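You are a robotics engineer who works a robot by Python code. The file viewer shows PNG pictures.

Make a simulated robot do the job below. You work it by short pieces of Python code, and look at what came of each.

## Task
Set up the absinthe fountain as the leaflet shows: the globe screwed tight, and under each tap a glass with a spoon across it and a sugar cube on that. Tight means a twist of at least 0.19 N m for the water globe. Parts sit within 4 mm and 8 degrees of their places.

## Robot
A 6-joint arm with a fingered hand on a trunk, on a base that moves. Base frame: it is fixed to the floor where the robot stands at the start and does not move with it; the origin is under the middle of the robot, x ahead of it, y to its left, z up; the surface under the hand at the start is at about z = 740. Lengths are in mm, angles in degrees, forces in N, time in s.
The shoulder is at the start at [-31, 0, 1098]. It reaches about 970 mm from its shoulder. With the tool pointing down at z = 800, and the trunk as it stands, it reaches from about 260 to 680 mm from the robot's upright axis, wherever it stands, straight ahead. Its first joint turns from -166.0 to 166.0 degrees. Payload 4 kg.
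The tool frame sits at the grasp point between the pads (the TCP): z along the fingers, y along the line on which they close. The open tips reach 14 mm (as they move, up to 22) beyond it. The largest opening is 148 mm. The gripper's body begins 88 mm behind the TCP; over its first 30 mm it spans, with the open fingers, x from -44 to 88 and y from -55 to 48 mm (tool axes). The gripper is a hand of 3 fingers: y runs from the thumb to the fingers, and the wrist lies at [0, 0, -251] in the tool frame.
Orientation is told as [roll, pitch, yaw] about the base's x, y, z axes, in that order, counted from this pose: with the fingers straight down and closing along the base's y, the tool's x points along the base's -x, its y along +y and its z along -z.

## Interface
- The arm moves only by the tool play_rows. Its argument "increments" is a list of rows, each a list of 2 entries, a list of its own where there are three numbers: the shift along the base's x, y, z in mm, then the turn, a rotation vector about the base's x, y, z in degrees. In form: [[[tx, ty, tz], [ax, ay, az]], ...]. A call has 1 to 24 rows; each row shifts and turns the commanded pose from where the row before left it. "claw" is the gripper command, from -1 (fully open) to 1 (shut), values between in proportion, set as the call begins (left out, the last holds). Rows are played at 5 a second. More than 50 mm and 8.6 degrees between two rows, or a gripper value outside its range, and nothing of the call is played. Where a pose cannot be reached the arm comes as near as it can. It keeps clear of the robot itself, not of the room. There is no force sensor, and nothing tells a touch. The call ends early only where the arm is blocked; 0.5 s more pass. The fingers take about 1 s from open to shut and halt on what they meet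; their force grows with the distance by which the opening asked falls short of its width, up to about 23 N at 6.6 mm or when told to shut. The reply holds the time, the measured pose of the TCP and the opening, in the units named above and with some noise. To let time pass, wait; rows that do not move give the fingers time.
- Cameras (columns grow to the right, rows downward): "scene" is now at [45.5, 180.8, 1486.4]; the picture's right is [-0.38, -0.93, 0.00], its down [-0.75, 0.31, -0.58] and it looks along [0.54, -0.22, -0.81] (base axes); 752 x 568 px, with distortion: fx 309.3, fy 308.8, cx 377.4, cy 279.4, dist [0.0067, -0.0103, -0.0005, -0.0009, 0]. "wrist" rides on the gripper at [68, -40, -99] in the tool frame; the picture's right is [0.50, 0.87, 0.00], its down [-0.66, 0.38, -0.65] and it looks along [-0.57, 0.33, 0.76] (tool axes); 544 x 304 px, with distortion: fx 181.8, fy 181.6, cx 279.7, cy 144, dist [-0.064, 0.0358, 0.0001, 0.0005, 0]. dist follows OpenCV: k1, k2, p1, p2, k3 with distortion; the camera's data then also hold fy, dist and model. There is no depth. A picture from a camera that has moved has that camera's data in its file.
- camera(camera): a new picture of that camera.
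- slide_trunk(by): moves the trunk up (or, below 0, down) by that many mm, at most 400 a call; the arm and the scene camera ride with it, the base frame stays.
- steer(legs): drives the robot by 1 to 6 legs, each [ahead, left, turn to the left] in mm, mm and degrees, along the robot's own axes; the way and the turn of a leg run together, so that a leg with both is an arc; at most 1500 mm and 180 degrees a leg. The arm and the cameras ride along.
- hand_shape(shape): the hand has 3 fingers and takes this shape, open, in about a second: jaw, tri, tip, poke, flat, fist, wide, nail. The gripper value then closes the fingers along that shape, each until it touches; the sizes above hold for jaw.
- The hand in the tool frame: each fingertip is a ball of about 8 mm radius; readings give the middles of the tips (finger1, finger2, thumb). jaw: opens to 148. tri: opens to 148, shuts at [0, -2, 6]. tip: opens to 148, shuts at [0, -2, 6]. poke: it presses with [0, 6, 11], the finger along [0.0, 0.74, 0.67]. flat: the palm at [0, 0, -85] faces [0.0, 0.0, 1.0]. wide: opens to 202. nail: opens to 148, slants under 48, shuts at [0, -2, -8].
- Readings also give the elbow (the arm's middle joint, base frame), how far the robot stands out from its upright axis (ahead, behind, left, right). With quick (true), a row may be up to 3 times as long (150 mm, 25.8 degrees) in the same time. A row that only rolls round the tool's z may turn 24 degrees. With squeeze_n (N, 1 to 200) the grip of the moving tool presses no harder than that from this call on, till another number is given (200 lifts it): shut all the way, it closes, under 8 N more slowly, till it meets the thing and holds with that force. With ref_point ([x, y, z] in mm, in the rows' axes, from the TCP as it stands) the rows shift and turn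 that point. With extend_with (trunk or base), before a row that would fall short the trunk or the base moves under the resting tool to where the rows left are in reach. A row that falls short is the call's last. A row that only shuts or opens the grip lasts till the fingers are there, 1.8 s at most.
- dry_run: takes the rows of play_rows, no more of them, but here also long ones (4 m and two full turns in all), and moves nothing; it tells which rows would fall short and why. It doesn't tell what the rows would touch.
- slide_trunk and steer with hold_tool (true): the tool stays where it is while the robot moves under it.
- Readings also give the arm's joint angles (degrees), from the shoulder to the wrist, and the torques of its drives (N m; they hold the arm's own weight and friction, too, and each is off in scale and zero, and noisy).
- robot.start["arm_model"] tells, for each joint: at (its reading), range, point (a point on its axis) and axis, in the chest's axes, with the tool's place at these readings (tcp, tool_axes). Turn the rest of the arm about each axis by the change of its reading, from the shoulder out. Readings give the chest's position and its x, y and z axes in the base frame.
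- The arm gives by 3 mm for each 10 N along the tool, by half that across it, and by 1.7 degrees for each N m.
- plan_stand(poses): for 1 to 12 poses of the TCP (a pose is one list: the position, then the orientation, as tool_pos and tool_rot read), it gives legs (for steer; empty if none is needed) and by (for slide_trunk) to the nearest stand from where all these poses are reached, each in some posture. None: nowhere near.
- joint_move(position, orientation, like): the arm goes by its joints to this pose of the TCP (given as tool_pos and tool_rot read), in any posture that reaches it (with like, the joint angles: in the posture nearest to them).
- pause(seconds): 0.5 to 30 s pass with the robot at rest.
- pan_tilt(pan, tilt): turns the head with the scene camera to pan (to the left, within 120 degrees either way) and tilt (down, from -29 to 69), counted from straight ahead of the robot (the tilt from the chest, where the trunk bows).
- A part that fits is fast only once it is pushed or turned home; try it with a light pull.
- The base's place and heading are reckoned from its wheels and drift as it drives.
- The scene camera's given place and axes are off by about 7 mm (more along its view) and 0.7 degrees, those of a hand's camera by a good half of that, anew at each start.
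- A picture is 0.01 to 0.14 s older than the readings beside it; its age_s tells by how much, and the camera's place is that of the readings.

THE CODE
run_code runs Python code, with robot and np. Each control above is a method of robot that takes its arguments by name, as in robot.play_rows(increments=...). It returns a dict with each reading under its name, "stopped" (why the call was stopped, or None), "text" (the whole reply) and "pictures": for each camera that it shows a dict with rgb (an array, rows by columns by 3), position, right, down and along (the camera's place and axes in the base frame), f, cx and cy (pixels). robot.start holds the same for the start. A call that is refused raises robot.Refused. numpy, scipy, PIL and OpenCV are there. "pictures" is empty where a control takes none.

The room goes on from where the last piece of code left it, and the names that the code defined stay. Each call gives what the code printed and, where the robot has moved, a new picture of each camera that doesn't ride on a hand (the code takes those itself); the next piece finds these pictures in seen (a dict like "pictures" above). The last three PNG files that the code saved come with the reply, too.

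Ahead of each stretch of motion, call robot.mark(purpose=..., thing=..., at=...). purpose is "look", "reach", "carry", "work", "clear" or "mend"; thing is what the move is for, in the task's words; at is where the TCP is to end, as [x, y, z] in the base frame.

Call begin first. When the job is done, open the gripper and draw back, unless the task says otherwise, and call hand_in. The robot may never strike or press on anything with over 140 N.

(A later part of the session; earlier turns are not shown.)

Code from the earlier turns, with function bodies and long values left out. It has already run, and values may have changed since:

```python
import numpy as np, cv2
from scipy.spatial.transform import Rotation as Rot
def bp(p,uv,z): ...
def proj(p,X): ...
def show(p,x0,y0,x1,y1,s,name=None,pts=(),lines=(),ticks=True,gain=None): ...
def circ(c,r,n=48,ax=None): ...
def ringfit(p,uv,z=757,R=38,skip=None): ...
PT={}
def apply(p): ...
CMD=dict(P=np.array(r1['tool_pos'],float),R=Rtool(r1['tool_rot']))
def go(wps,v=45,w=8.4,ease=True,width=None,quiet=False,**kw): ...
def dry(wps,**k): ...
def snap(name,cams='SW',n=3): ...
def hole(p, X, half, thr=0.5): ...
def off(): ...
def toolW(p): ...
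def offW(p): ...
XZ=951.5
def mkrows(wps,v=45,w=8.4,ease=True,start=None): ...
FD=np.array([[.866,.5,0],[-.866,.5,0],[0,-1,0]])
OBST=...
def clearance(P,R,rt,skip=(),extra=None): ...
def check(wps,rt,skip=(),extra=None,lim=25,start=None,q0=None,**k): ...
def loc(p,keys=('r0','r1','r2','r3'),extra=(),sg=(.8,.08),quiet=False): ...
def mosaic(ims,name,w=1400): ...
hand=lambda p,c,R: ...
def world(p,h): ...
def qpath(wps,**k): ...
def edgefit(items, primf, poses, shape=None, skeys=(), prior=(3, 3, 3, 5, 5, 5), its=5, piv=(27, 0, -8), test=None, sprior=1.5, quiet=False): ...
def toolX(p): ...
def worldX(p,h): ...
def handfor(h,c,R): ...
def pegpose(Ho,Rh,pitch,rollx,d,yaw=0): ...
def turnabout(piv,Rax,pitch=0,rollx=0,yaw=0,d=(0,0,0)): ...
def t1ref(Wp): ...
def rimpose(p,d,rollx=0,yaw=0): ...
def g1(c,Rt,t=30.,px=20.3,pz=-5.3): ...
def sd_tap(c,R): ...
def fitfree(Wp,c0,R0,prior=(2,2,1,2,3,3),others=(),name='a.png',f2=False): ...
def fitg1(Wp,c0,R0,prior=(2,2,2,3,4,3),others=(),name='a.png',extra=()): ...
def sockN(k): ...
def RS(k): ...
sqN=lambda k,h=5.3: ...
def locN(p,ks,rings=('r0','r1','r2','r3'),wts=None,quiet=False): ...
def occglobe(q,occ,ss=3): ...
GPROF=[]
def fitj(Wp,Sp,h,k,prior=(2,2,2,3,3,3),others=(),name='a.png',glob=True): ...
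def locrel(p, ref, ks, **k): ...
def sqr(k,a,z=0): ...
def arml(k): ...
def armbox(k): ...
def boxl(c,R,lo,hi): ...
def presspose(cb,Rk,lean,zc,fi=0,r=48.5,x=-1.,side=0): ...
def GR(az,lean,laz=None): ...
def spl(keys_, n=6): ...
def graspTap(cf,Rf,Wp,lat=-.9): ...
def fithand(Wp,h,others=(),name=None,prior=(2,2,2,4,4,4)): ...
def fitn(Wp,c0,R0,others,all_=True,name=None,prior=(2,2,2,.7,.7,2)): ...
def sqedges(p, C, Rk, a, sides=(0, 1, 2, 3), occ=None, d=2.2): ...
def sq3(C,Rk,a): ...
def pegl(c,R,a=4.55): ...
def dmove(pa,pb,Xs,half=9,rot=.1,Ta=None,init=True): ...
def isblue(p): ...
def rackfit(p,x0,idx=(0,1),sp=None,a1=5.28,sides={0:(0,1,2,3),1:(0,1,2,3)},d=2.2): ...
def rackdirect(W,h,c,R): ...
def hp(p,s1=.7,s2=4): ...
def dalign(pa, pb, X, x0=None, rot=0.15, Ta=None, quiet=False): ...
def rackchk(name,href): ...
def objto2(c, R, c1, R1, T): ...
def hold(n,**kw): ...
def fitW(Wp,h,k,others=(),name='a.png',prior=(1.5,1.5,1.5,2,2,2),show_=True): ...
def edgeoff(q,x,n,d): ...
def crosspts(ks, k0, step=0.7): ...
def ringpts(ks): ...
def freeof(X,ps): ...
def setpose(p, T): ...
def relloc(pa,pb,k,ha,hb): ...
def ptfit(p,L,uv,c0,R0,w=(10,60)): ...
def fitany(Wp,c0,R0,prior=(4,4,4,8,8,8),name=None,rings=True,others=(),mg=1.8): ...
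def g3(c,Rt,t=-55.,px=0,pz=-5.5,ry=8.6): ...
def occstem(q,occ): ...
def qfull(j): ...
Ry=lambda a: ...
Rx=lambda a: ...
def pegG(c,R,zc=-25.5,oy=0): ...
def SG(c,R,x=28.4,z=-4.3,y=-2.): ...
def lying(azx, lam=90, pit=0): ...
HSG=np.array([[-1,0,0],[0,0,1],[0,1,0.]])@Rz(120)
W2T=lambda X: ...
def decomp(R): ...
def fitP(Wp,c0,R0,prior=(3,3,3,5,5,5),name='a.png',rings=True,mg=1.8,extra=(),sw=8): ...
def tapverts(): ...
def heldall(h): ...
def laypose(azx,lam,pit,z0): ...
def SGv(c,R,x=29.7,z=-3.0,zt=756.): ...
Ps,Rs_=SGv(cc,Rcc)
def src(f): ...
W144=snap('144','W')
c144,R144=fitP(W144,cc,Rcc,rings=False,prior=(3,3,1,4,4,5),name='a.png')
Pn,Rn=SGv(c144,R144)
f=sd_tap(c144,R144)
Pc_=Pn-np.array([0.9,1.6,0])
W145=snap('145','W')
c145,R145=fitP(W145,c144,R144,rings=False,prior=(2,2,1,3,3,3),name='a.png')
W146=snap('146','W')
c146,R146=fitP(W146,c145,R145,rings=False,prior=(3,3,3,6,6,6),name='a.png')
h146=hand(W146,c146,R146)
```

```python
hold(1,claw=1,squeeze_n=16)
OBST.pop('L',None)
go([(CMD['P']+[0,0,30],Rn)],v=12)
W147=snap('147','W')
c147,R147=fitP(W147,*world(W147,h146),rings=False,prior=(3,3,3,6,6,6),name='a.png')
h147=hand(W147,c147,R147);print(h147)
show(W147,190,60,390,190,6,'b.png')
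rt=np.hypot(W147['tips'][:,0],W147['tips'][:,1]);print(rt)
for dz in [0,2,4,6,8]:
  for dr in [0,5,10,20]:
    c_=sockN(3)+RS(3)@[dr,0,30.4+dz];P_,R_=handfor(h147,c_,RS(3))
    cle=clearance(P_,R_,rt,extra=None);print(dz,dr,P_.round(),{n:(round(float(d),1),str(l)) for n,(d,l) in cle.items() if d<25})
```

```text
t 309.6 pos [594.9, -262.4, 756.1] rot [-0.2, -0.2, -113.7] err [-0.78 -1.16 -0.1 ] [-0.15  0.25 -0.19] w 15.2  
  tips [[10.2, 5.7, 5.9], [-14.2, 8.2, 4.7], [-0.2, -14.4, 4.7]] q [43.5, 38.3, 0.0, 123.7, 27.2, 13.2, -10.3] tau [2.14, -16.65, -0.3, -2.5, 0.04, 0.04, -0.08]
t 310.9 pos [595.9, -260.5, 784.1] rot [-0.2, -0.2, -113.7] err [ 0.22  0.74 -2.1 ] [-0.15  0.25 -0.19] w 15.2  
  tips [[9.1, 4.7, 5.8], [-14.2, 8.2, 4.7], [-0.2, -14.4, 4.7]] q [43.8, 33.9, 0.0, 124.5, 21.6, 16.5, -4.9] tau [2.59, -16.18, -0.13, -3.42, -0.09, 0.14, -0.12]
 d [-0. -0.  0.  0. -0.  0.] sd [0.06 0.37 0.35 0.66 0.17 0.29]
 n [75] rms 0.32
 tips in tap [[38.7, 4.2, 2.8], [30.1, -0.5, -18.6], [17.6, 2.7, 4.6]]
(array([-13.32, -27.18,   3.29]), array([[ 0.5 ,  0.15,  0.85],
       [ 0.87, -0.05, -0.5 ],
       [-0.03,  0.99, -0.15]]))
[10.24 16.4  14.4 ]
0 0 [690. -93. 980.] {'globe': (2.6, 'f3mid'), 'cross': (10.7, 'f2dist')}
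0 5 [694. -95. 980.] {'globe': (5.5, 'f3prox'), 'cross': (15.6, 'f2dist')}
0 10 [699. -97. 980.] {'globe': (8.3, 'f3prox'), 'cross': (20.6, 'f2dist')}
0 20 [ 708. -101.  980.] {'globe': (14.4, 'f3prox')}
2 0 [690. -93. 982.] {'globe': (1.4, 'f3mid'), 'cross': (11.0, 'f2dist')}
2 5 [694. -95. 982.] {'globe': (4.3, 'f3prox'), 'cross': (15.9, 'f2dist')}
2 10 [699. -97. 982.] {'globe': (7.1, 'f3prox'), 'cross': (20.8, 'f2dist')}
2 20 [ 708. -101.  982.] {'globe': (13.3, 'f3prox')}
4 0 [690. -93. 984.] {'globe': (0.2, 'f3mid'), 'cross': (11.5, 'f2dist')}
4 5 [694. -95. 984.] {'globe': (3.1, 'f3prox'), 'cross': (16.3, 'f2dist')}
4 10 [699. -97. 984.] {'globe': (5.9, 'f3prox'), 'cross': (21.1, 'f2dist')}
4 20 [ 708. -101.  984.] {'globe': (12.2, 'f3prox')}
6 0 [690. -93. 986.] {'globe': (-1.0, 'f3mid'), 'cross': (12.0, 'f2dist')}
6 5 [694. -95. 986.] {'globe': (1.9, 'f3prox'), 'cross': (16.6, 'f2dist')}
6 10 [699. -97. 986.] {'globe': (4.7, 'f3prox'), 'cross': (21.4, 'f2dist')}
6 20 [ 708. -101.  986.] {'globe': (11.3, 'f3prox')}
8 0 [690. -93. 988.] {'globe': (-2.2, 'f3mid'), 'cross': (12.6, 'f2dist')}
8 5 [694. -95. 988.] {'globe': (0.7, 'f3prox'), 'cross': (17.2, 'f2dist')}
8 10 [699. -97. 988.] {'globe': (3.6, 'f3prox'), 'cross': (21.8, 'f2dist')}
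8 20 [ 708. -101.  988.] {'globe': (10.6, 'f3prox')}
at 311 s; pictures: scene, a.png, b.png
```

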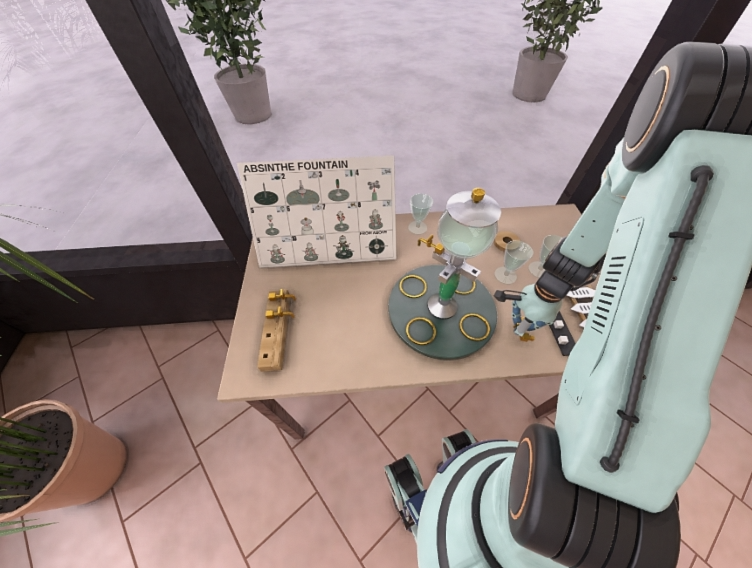

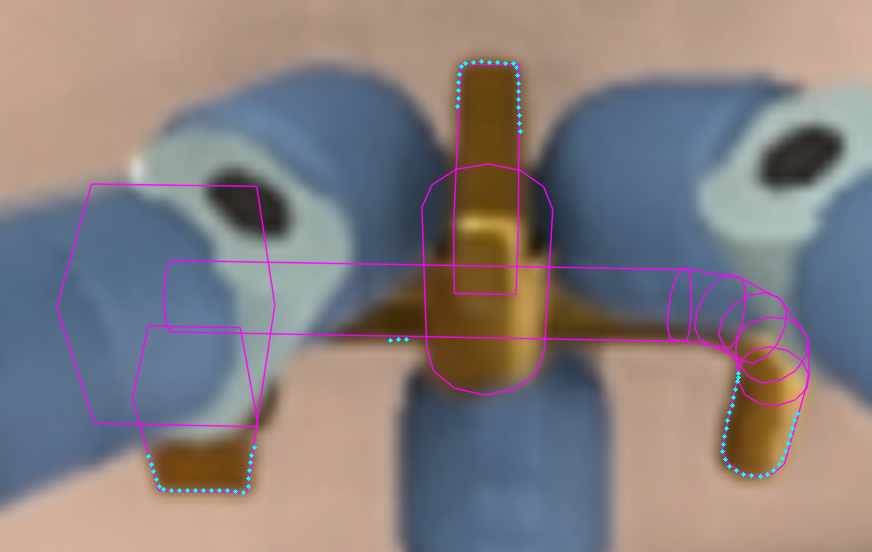

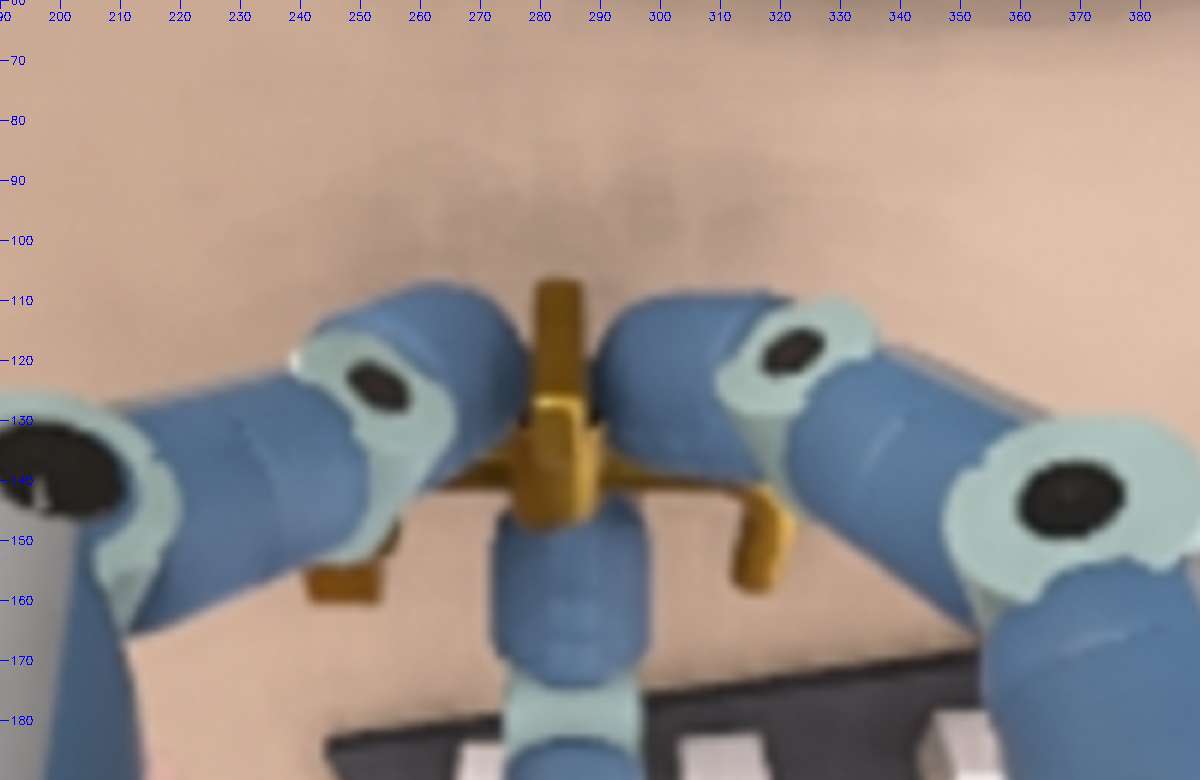

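```python
for pitch,rollx,yaw in [(0,0,0),(4,0,0),(4,4,0),(4,-4,0),(6,4,0),(4,4,2),(6,6,2),(8,6,2)]:
    o=[]
    for dz in [-10,-4,0,2,4,6]:
        c_,Rt_=pegpose(sockN(3),RS(3),pitch,rollx,[0,0,dz],yaw);P_,R_=handfor(h147,c_,Rt_)
        cle=clearance(P_,R_,rt);o.append((round(float(cle['globe'][0]),1),round(float(cle['cross'][0]),1)))
    print(pitch,rollx,yaw,o,np.round(decomp(R_)))
print(GPROF)
```

```text
0 0 0 [(8.2, 10.5), (4.6, 10.5), (2.2, 10.7), (1.0, 11.1), (-0.2, 11.6), (-1.4, 12.2)] [127.  81. 248.]
4 0 0 [(10.4, 10.6), (6.8, 10.6), (4.4, 10.7), (3.2, 10.8), (2.0, 11.2), (0.8, 11.6)] [124.  81. 248.]
4 4 0 [(14.1, 10.6), (10.5, 10.6), (8.1, 10.6), (6.9, 10.7), (5.7, 11.0), (4.5, 11.3)] [124.  85. 248.]
4 -4 0 [(6.2, 10.6), (2.6, 10.6), (0.2, 10.7), (-1.0, 11.0), (-2.2, 11.5), (-3.4, 11.9)] [124.  77. 248.]
6 4 0 [(15.3, 10.6), (11.7, 10.6), (9.3, 10.6), (8.1, 10.7), (6.9, 10.8), (5.7, 11.1)] [123.  85. 249.]
4 4 2 [(14.9, 11.0), (11.3, 11.0), (8.9, 11.0), (7.7, 11.1), (6.5, 11.4), (5.3, 11.6)] [126.  85. 250.]
6 6 2 [(17.8, 11.0), (14.2, 11.0), (11.8, 11.0), (10.6, 11.0), (9.4, 11.2), (8.2, 11.3)] [125.  87. 251.]
8 6 2 [(19.0, 11.0), (15.4, 11.0), (13.0, 11.0), (11.8, 11.0), (10.6, 11.0), (9.4, 11.1)] [123.  88. 251.]
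[(np.float64(985.0), 14.0), (np.float64(991.0), 16.5), (np.float64(997.0), 24.5), (np.float64(1003.0), 31.5), (np.float64(1009.0), 37.0), (np.float64(1015.0), 41.5), (np.float64(1021.0), 46.0), (np.float64(1027.0), 50.0), (np.float64(1033.0), 51.5), (np.float64(1039.0), 53.0), (np.float64(1045.0), 54.5), (np.float64(1051.0), 56.0), (np.float64(1057.0), 56.0), (np.float64(1063.0), 54.5), (np.float64(1069.0), 53.5), (np.float64(1075.0), 52.0), (np.float64(1081.0), 51.0), (np.float64(1087.0), 49.5), (np.float64(1093.0), 48.5), (np.float64(1099.0), 47.0)]
at 311 s; pictures: none, as the robot has not moved
```

```python
c_,Rt_=pegpose(sockN(3),RS(3),4,4,[14,0,7],0);Pp,Rp=handfor(h147,c_,Rt_);dp=decomp(Rp);print(Pp,dp)
ks=[(CMD['P'],*decomp(CMD['R'])[:1],0,262),(np.array([612,-250,835.]),150,18,260),(np.array([660,-205,915.]),138,50,255),(np.array([708,-145,970.]),128,77,250),(np.array([718,-113,984.]),dp[0]+.5,dp[1]-1.5,dp[2]),(Pp,*dp)]
path=spl(ks)
print(np.degrees(Rot.from_matrix(path[-1][1]@Rp.T).magnitude()))
check(path,rt,extra=heldall(h147),skip=('table',),lim=40)
qpath(path,v=40,w=7.5)
dry(path,v=40,w=7.5)
```

```text
[ 703.36 -101.5   985.37] (np.float64(124.20732481741649), np.float64(85.33657331558085), np.float64(248.4119965290668))
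0.003392307178056197
rows 13 ikerr 0.0 armclear 98 qmin [ 46.  31. 113.  30.  19. -40.] qmax [ 61.  42. 125.  96.  91. -13.] maxstep 5.6
   {'globe': (12.6, 'f3mid', [703.0, -102.0, 985.0]), 'cross': (5.4, 'held', [703.0, -102.0, 985.0])}
1 [ 598. -260.  796.] [ 46.  33. 125.  31.  19. -15.] 0.0
2 [ 604. -256.  814.] [ 50.  31. 124.  41.  26. -25.] 0.0
3 [ 611. -251.  832.] [ 53.  31. 122.  48.  33. -30.] 0.0
4 [ 619. -245.  849.] [ 55.  31. 121.  52.  40. -33.] 0.0
5 [ 628. -236.  867.] [ 58.  31. 119.  56.  47. -35.] 0.0
6 [ 638. -227.  883.] [ 59.  32. 118.  60.  53. -35.] 0.0
7 [ 649. -216.  900.] [ 60.  33. 117.  63.  59. -36.] 0.0
8 [ 660. -205.  915.] [ 61.  34. 115.  67.  65. -36.] 0.0
9 [ 672. -192.  930.] [ 61.  36. 114.  72.  71. -36.] 0.0
10 [ 685. -179.  944.] [ 60.  37. 114.  76.  76. -36.] 0.0
11 [ 697. -163.  957.] [ 59.  39. 113.  81.  81. -37.] 0.0
12 [ 709. -144.  971.] [ 57.  41. 113.  87.  86. -37.] 0.0
13 [ 718. -113.  984.] [ 53.  42. 114.  94.  90. -37.] 0.0
14 [ 703. -102.  985.] [ 53.  41. 118.  96.  91. -40.] 0.0
every row is in reach
fingertips at the last pose, as now bent (base frame): [[714.0, -99.0, 990.0], [703.0, -98.0, 969.0], [694.0, -92.0, 994.0]]
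at 311 s; pictures: scene
```

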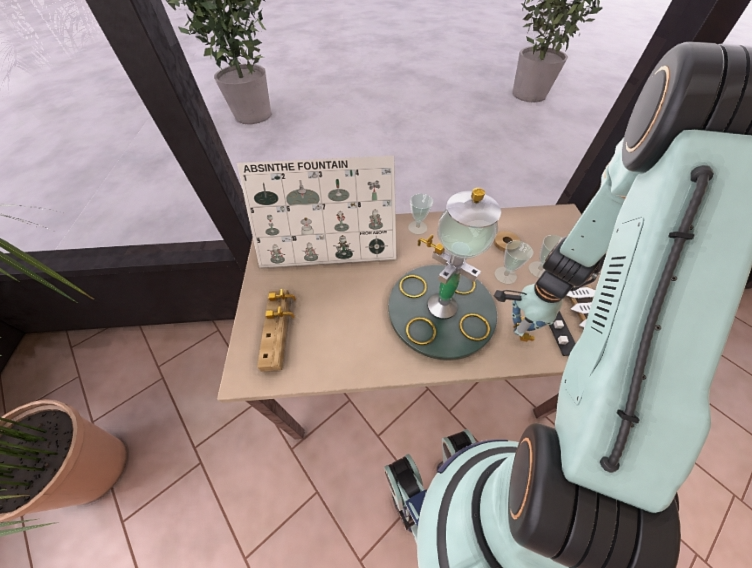

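```python
robot.mark(purpose='carry',thing='tap 2',at=Pp.round().tolist())
rows,poses=mkrows(path,v=26,w=6.5);print(len(rows),rows[-4:])
go(path,v=26,w=6.5)
S148,W148=snap('148')
c148,R148=fitP(W148,*world(W148,h147),prior=(2,2,2,4,4,4),name='a.png')
h148=hand(W148,c148,R148);print(h148)
show(W148,0,0,544,304,2.5,'b.png')
show(S148,420,180,560,310,8,'c.png')
```

```text
16 [[[10.5, 16.6, 12.0], [6.1, -0.9, -1.5]], [[9.1, 20.4, 11.5], [5.5, -0.7, -1.5]], [[0.3, 22.5, 6.9], [4.1, -0.4, -0.9]], [[-11.0, 6.1, 0.6], [0.8, -0.1, 0.0]]]
t 314.5 pos [703.6, -102.0, 984.3] rot [-81.4, 55.5, 165.7] err [ 0.22 -0.46 -1.1 ] [-0.19  0.08  0.23] w 15.3  
  tips [[10.0, 5.5, 7.1], [-13.8, 8.0, 4.6], [-0.2, -14.4, 4.7]] q [52.7, 41.4, 0.0, 117.4, 95.3, 90.7, -39.5] tau [2.46, -17.68, -0.22, -3.31, 0.24, 1.19, -0.04]
 d [-0. -0.  0.  0. -0. -0.] sd [0.06 0.37 0.31 0.73 0.16 0.28]
 n [78] rms 0.24
 tips in tap [[39.8, 4.9, 2.8], [29.9, -0.3, -18.5], [17.5, 2.3, 4.4]]
(array([-13.03, -27.18,   3.24]), array([[ 0.51,  0.11,  0.86],
       [ 0.86, -0.04, -0.5 ],
       [-0.02,  0.99, -0.12]]))
at 315 s; pictures: scene, a.png, b.png, c.png
```

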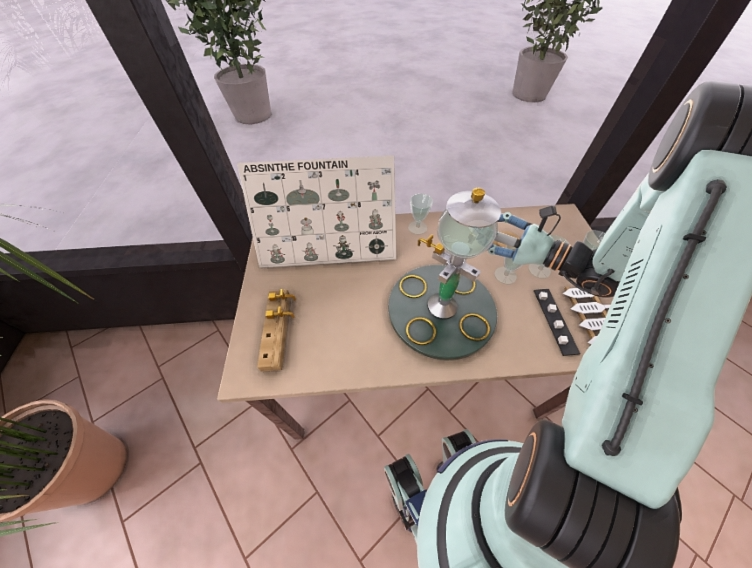

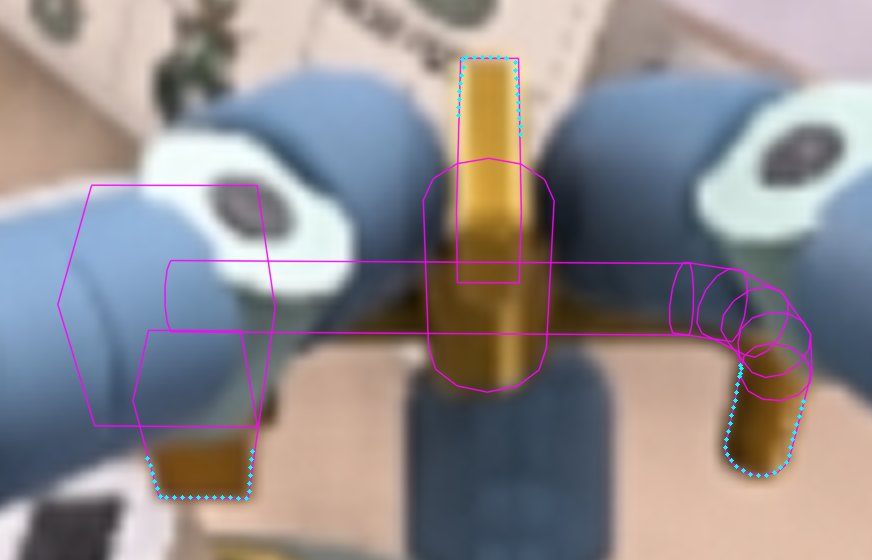

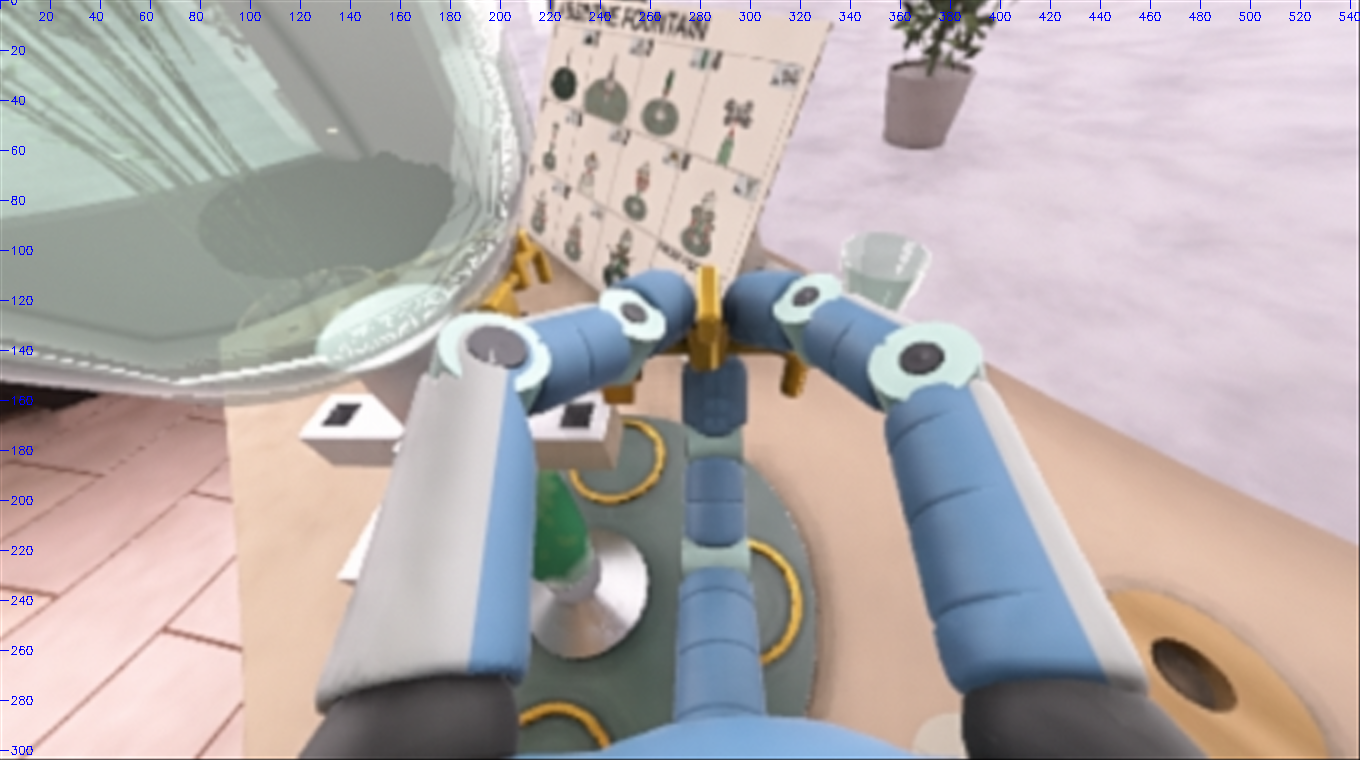

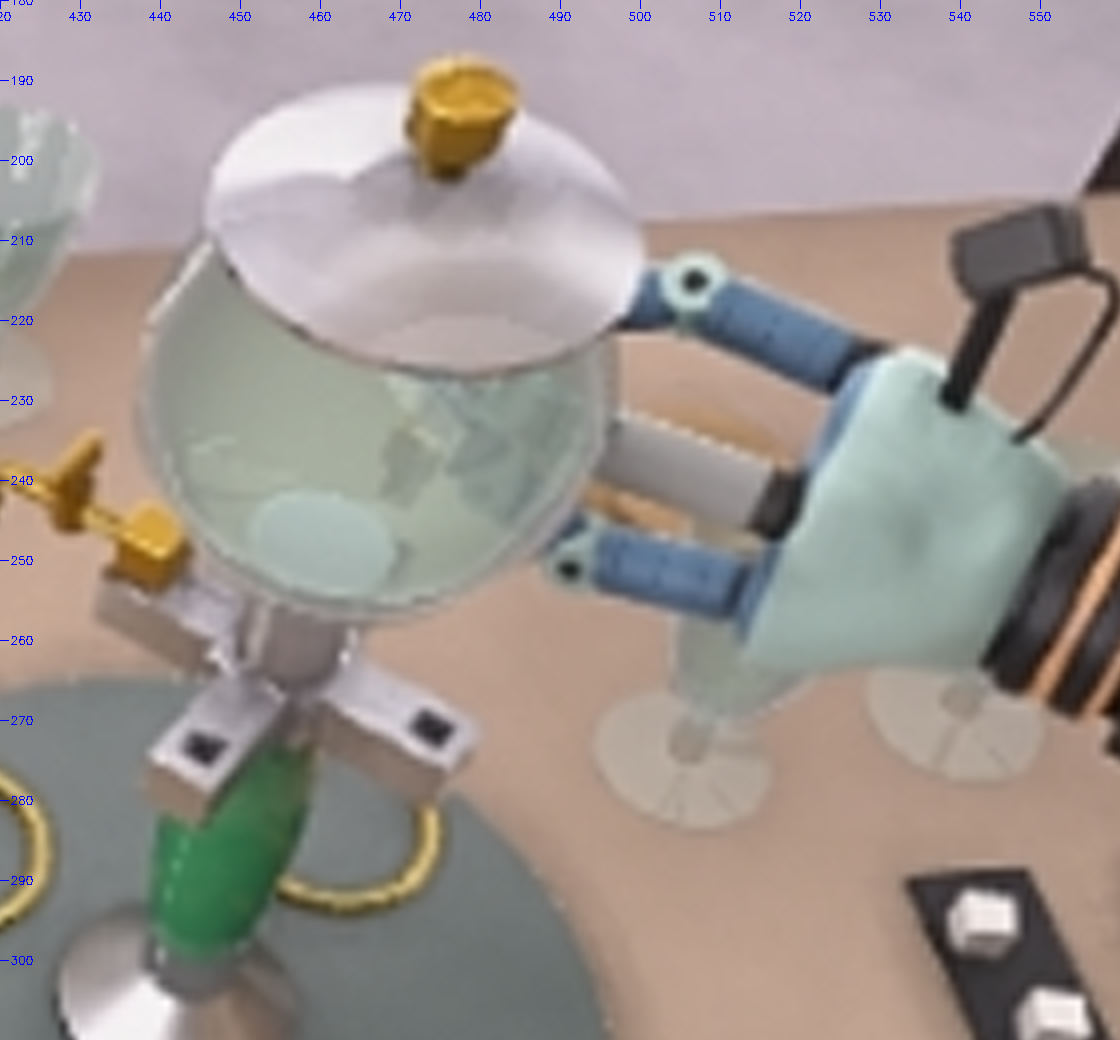

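```python
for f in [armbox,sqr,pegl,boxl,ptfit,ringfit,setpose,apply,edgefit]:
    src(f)
L=[]
for k in range(4): L.append(sqr(sockN(k),RS(k),5.3)) if False else None
```

```text
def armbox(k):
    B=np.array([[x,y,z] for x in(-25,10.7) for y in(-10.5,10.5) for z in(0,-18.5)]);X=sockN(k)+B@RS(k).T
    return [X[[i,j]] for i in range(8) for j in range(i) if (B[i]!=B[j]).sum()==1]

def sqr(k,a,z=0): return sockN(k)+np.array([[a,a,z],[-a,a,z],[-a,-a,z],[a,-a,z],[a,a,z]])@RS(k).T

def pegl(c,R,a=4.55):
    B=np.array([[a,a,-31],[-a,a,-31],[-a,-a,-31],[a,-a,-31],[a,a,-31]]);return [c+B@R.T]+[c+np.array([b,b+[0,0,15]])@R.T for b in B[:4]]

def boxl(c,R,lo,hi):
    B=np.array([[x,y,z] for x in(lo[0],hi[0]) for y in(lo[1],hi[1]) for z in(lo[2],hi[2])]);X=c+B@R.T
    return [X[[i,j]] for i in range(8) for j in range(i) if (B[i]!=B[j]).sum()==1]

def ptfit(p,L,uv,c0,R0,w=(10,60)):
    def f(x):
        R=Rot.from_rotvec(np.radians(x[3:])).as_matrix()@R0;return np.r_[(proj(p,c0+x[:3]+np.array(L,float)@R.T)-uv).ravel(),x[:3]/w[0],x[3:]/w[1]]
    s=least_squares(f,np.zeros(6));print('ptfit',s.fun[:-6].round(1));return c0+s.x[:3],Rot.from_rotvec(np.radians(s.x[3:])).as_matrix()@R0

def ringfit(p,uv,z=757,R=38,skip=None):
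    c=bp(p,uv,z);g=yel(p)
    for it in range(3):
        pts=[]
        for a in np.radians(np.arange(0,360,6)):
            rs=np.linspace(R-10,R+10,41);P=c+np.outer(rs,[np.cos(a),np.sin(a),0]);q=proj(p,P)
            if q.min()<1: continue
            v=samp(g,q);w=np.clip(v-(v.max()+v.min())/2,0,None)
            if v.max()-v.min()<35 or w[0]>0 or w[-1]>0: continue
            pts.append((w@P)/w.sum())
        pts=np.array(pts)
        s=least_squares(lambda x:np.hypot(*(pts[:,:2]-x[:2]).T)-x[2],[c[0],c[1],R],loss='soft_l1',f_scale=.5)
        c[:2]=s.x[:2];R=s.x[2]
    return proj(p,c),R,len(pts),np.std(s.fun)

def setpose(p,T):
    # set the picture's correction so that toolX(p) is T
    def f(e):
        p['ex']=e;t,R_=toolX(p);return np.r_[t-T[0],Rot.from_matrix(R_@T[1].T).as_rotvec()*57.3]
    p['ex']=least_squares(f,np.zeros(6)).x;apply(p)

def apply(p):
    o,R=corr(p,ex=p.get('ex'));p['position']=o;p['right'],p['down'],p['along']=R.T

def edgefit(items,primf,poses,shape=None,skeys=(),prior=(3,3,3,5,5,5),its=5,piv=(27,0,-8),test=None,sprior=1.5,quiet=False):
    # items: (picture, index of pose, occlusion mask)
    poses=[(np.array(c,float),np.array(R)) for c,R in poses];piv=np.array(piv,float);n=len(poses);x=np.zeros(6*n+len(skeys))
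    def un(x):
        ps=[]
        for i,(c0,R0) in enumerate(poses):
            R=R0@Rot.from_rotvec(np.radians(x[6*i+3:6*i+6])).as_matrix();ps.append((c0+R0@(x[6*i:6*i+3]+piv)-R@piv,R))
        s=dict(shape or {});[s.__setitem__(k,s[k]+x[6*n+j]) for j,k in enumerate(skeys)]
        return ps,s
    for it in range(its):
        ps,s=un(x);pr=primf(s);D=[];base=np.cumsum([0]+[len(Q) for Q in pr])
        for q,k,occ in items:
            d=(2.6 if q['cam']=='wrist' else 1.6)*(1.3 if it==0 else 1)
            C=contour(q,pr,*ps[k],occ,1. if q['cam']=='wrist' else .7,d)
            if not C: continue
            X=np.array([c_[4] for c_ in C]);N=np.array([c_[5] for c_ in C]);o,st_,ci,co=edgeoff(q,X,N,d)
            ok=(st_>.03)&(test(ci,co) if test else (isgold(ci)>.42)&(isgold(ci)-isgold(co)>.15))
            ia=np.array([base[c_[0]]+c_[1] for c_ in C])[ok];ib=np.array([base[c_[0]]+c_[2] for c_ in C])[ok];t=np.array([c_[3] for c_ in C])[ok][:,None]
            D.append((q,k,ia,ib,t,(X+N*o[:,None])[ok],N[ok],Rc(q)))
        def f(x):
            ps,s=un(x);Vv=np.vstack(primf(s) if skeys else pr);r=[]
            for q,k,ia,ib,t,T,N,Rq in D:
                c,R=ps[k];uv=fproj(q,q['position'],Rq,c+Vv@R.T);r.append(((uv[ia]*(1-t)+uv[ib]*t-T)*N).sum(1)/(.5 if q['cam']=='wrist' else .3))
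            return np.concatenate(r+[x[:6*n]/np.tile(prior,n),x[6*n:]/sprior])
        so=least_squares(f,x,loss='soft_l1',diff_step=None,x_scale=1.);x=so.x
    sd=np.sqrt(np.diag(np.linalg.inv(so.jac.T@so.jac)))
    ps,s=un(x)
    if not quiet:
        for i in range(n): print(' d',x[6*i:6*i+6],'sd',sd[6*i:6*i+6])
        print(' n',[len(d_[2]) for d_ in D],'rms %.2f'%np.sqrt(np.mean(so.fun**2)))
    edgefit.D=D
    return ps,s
at 315 s; pictures: none, as the robot has not moved
```

```python
L=[sqr(k,5.3) for k in range(4)]+armbox(3)+armbox(1)+armbox(2)+pegl(c148,R148)
a=show(W148,110,145,265,200,9,None,lines=L);b=show(W148,110,145,265,200,9,None)
mosaic([a,b],'a.png')
print(((c148+R148@[0,0,-30.3]-sockN(3))@RS(3)).round(2),Rot.from_matrix(RS(3).T@R148).as_euler('yxz',degrees=True).round(1))
print(((W148['position']-sockN(3))@RS(3)).round(1))
```

```text
[13.93 -0.96  6.31] [3.7 1.7 0.9]
[ 51.2 -95.2 117.9]
at 315 s; pictures: a.png
```

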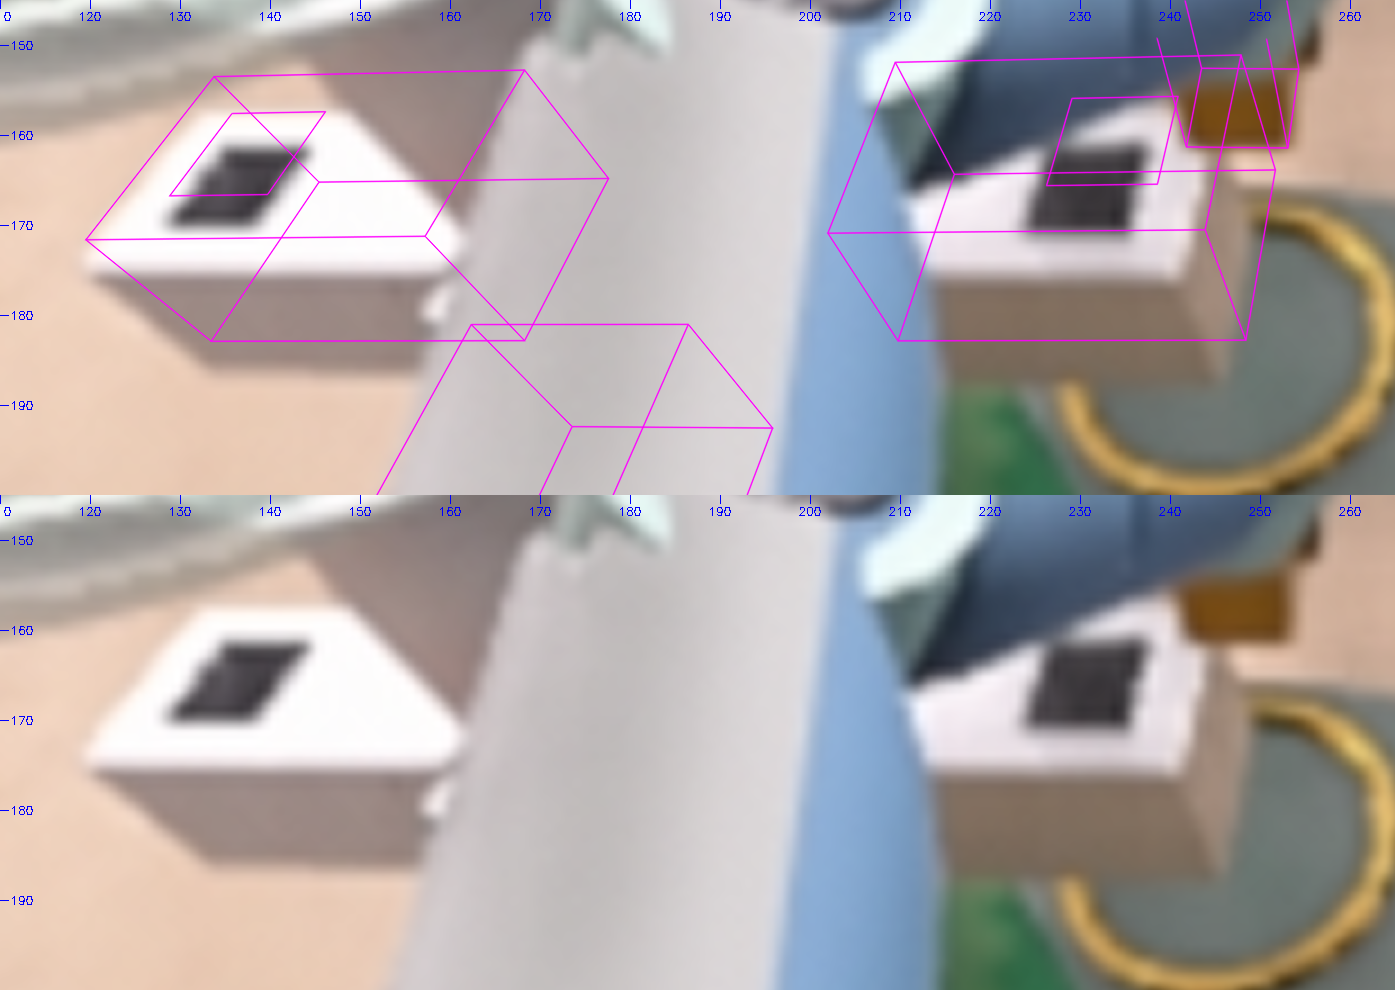

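```python
def sockuv(p,k,uv0):
    X=bp(p,uv0,XZ);return hole(p,X,7.8)
p=W148;p['ex']=np.zeros(6);apply(p)
u3,a3=sockuv(p,3,(230.7,166));u1,a1=sockuv(p,1,(136.5,165.6));print(u3,a3,u1,a1)
X3=bp(p,u3,XZ);X1=bp(p,u1,XZ);print('at XZ',((X3-sockN(3))@RS(3)).round(2),((X1-sockN(1))@RS(3)).round(2),np.linalg.norm(X3-X1))
for dz in [-4,-2,2]:
    X3=bp(p,u3,XZ+dz);X1=bp(p,u1,XZ+dz);print(dz,((X3-sockN(3))@RS(3)).round(2),((X1-sockN(1))@RS(3)).round(2),np.linalg.norm(X3-X1))
for k in ['r0','r1','r2','r3']:
    try:
        f=ringfit(p,proj(p,PT[k])+[-1,2],z=PT[k][2],R=35.6);print(k,proj(p,PT[k]),f,((bp(p,f[0],PT[k][2])-PT[k])@RS(3)).round(2))
    except Exception as e: print(k,e)
print(offW(p),off())
```

```text
[230.57 165.64] 102.58829836046544 [136.56 165.66] 92.39441057138876
at XZ [-1.52 -5.42  0.  ] [ 1.6  -4.23  0.  ] 87.48962081231276
-4 [-3.31 -2.37 -4.  ] [-3.16 -1.14 -4.  ] 90.45782029804586
-2 [-2.41 -3.89 -2.  ] [-0.78 -2.69 -2.  ] 88.97372055517941
2 [-0.63 -6.94  2.  ] [ 3.98 -5.77  2.  ] 86.0055210694462
r0 [248.1  180.97] (array([246.59, 183.05]), np.float64(35.34966148974576), 42, np.float64(0.23286422161009684)) [-2.35 -4.79  0.  ]
r1 too many indices for array: array is 1-dimensional, but 2 were indexed
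r2 [218.53 315.39] (array([215.87, 319.94]), np.float64(36.604360245430584), 16, np.float64(0.17948022085381116)) [-2.24 -4.08  0.  ]
r3 [297.93 236.64] (array([295.44, 239.12]), np.float64(35.9838280625809), 25, np.float64(0.09871653934784529)) [-4.04 -3.75  0.  ]
[-0.24  0.52 -1.58] [ 0.22 -0.46 -1.1 ]
at 315 s; pictures: none, as the robot has not moved
```

```python
def locW(p,ks,rings=('r0','r2','r3'),e0=None,sg=(4,.3),w=.12):
    if e0 is not None: p['ex']=np.array(e0,float);apply(p)
    for it in range(2):
        ex=[(sockN(k),hole(p,sockN(k),7.8)[0],w) for k in ks]
        loc(p,keys=rings,extra=ex,sg=sg,quiet=it==0)
    print('   res',[(k,(e[1]-proj(p,e[0])).round(2).tolist()) for k,e in zip(ks,ex)],'hand off',((toolX(p)[0]-CMD['P'])@RS(ks[0])).round(2))
setpose(W148,(toolW(W148)[0]+RS(3)@[3.2,2,4],toolW(W148)[1]))
locW(W148,[3,1])
def pegrel(p,h,k,bias=2.):
    c_,R_=worldX(p,h);t=c_+R_@[0,0,-30.3];d=t-p['position'];d/=np.linalg.norm(d)
    print('peg tip',((t-sockN(k))@RS(k)).round(2),'unbiased',((t+bias*d-sockN(k))@RS(k)).round(2),'angles',Rot.from_matrix(RS(k).T@R_).as_euler('yxz',degrees=True).round(1),'los',(d@RS(k)).round(2))
    return c_+bias*d,R_
cb,Rb=pegrel(W148,h148,3)
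L=[sqr(k,5.3) for k in range(4)]+armbox(3)+armbox(1)+armbox(2)+pegl(*worldX(W148,h148))
a=show(W148,110,145,265,200,9,None,lines=L);b=show(W148,110,175,340,304,6,None,lines=L+[circ(PT['r%d'%k],35.6) for k in range(4)])
mosaic([a,b],'a.png')
```

```text
loc W148 5 [ 3.59 -4.9  -2.22  0.08 -0.2  -0.54] res 1.38
   res [(3, [-0.04, 0.11]), (1, [0.03, -0.13])] hand off [2.95 2.57 3.32]
peg tip [17.4   1.   11.09] unbiased [16.9   2.25  9.61] angles [3.5 1.9 1.5] los [-0.25  0.62 -0.74]
at 315 s; pictures: a.png
```

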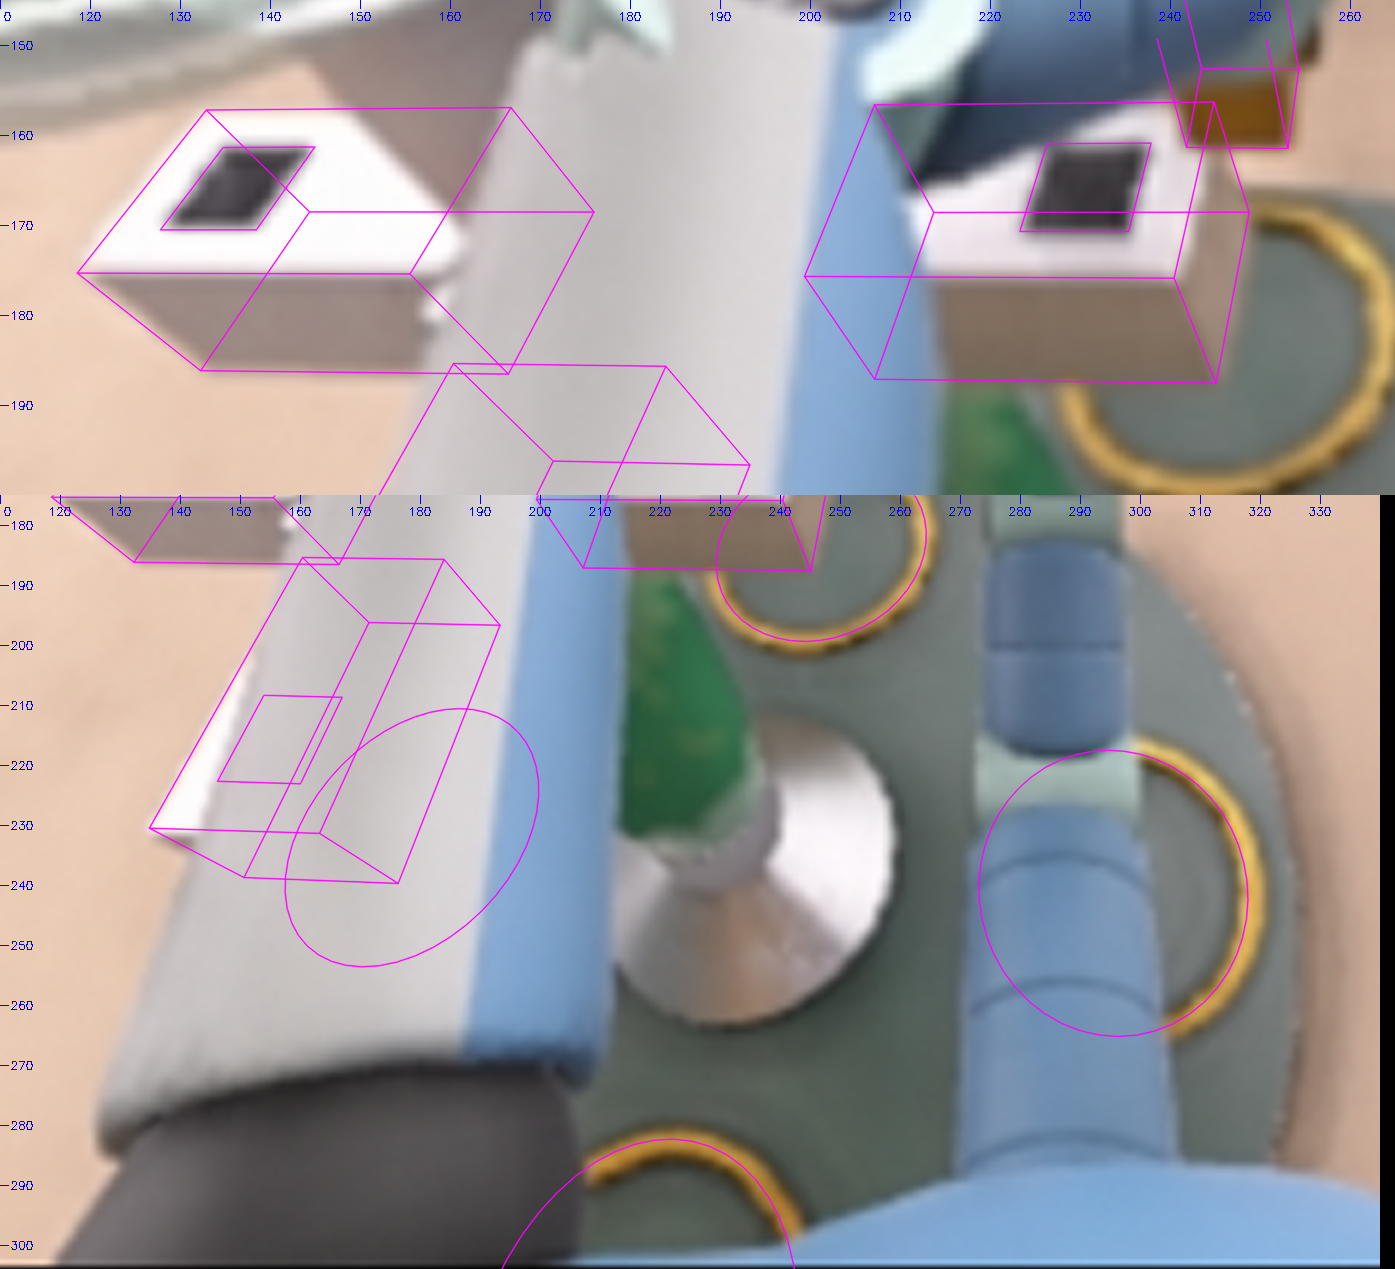

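```python
def pegto(cb,Rb,T,k,d,pitch,rollx,yaw):
    Rt=RS(k)@Rot.from_euler('yxz',[pitch,rollx,yaw],degrees=True).as_matrix();c1=sockN(k)+RS(k)@np.array(d,float)-Rt@[0,0,-30.3]
    return objto2(cb,Rb,c1,Rt,T)
T148=toolX(W148)
Pn,Rn=pegto(cb,Rb,T148,3,[0,0,3.0],4,3.5,.8)
print((Pn-CMD['P'])@RS(3))
print({n:(round(float(d),1),str(l)) for n,(d,l) in clearance(Pn+T148[0]-CMD['P'],Rn,rt).items() if d<25})
P0_=CMD['P'].copy()
go([(Pn,Rn)],v=6,w=3)
W149=snap('149','W')
setpose(W149,(T148[0]+Pn-P0_,Rn@T148[1].T@toolW(W148)[1]@toolW(W148)[1].T@T148[1]) if False else (T148[0]+Pn-P0_,T148[1]@toolW(W148)[1].T@toolW(W149)[1]))
L=[sqr(k,5.3) for k in range(4)]+armbox(3)+armbox(1)+armbox(2)+pegl(*worldX(W149,h148))
a=show(W149,125,135,280,190,9,None,lines=L);b=show(W149,125,135,280,190,9,None)
mosaic([a,b],'a.png');show(W149,0,0,544,304,2.5,'b.png');None
```

```text
[-16.71  -3.4   -7.04]
{'globe': (7.2, 'f3mid'), 'cross': (10.8, 'f2dist')}
t 316.0 pos [687.4, -98.9, 979.0] rot [-84.7, 55.1, 162.2] err [ 0.72 -1.06  0.6 ] [0.03 0.14 0.05] w 15.7  
  tips [[10.0, 5.5, 7.1], [-13.8, 8.0, 4.6], [-0.2, -14.4, 4.7]] q [52.8, 42.3, 0.0, 120.5, 96.1, 92.9, -42.8] tau [2.5, -17.16, 0.02, -2.96, 0.18, 1.11, 0.04]
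at 316 s; pictures: scene, a.png, b.png
```

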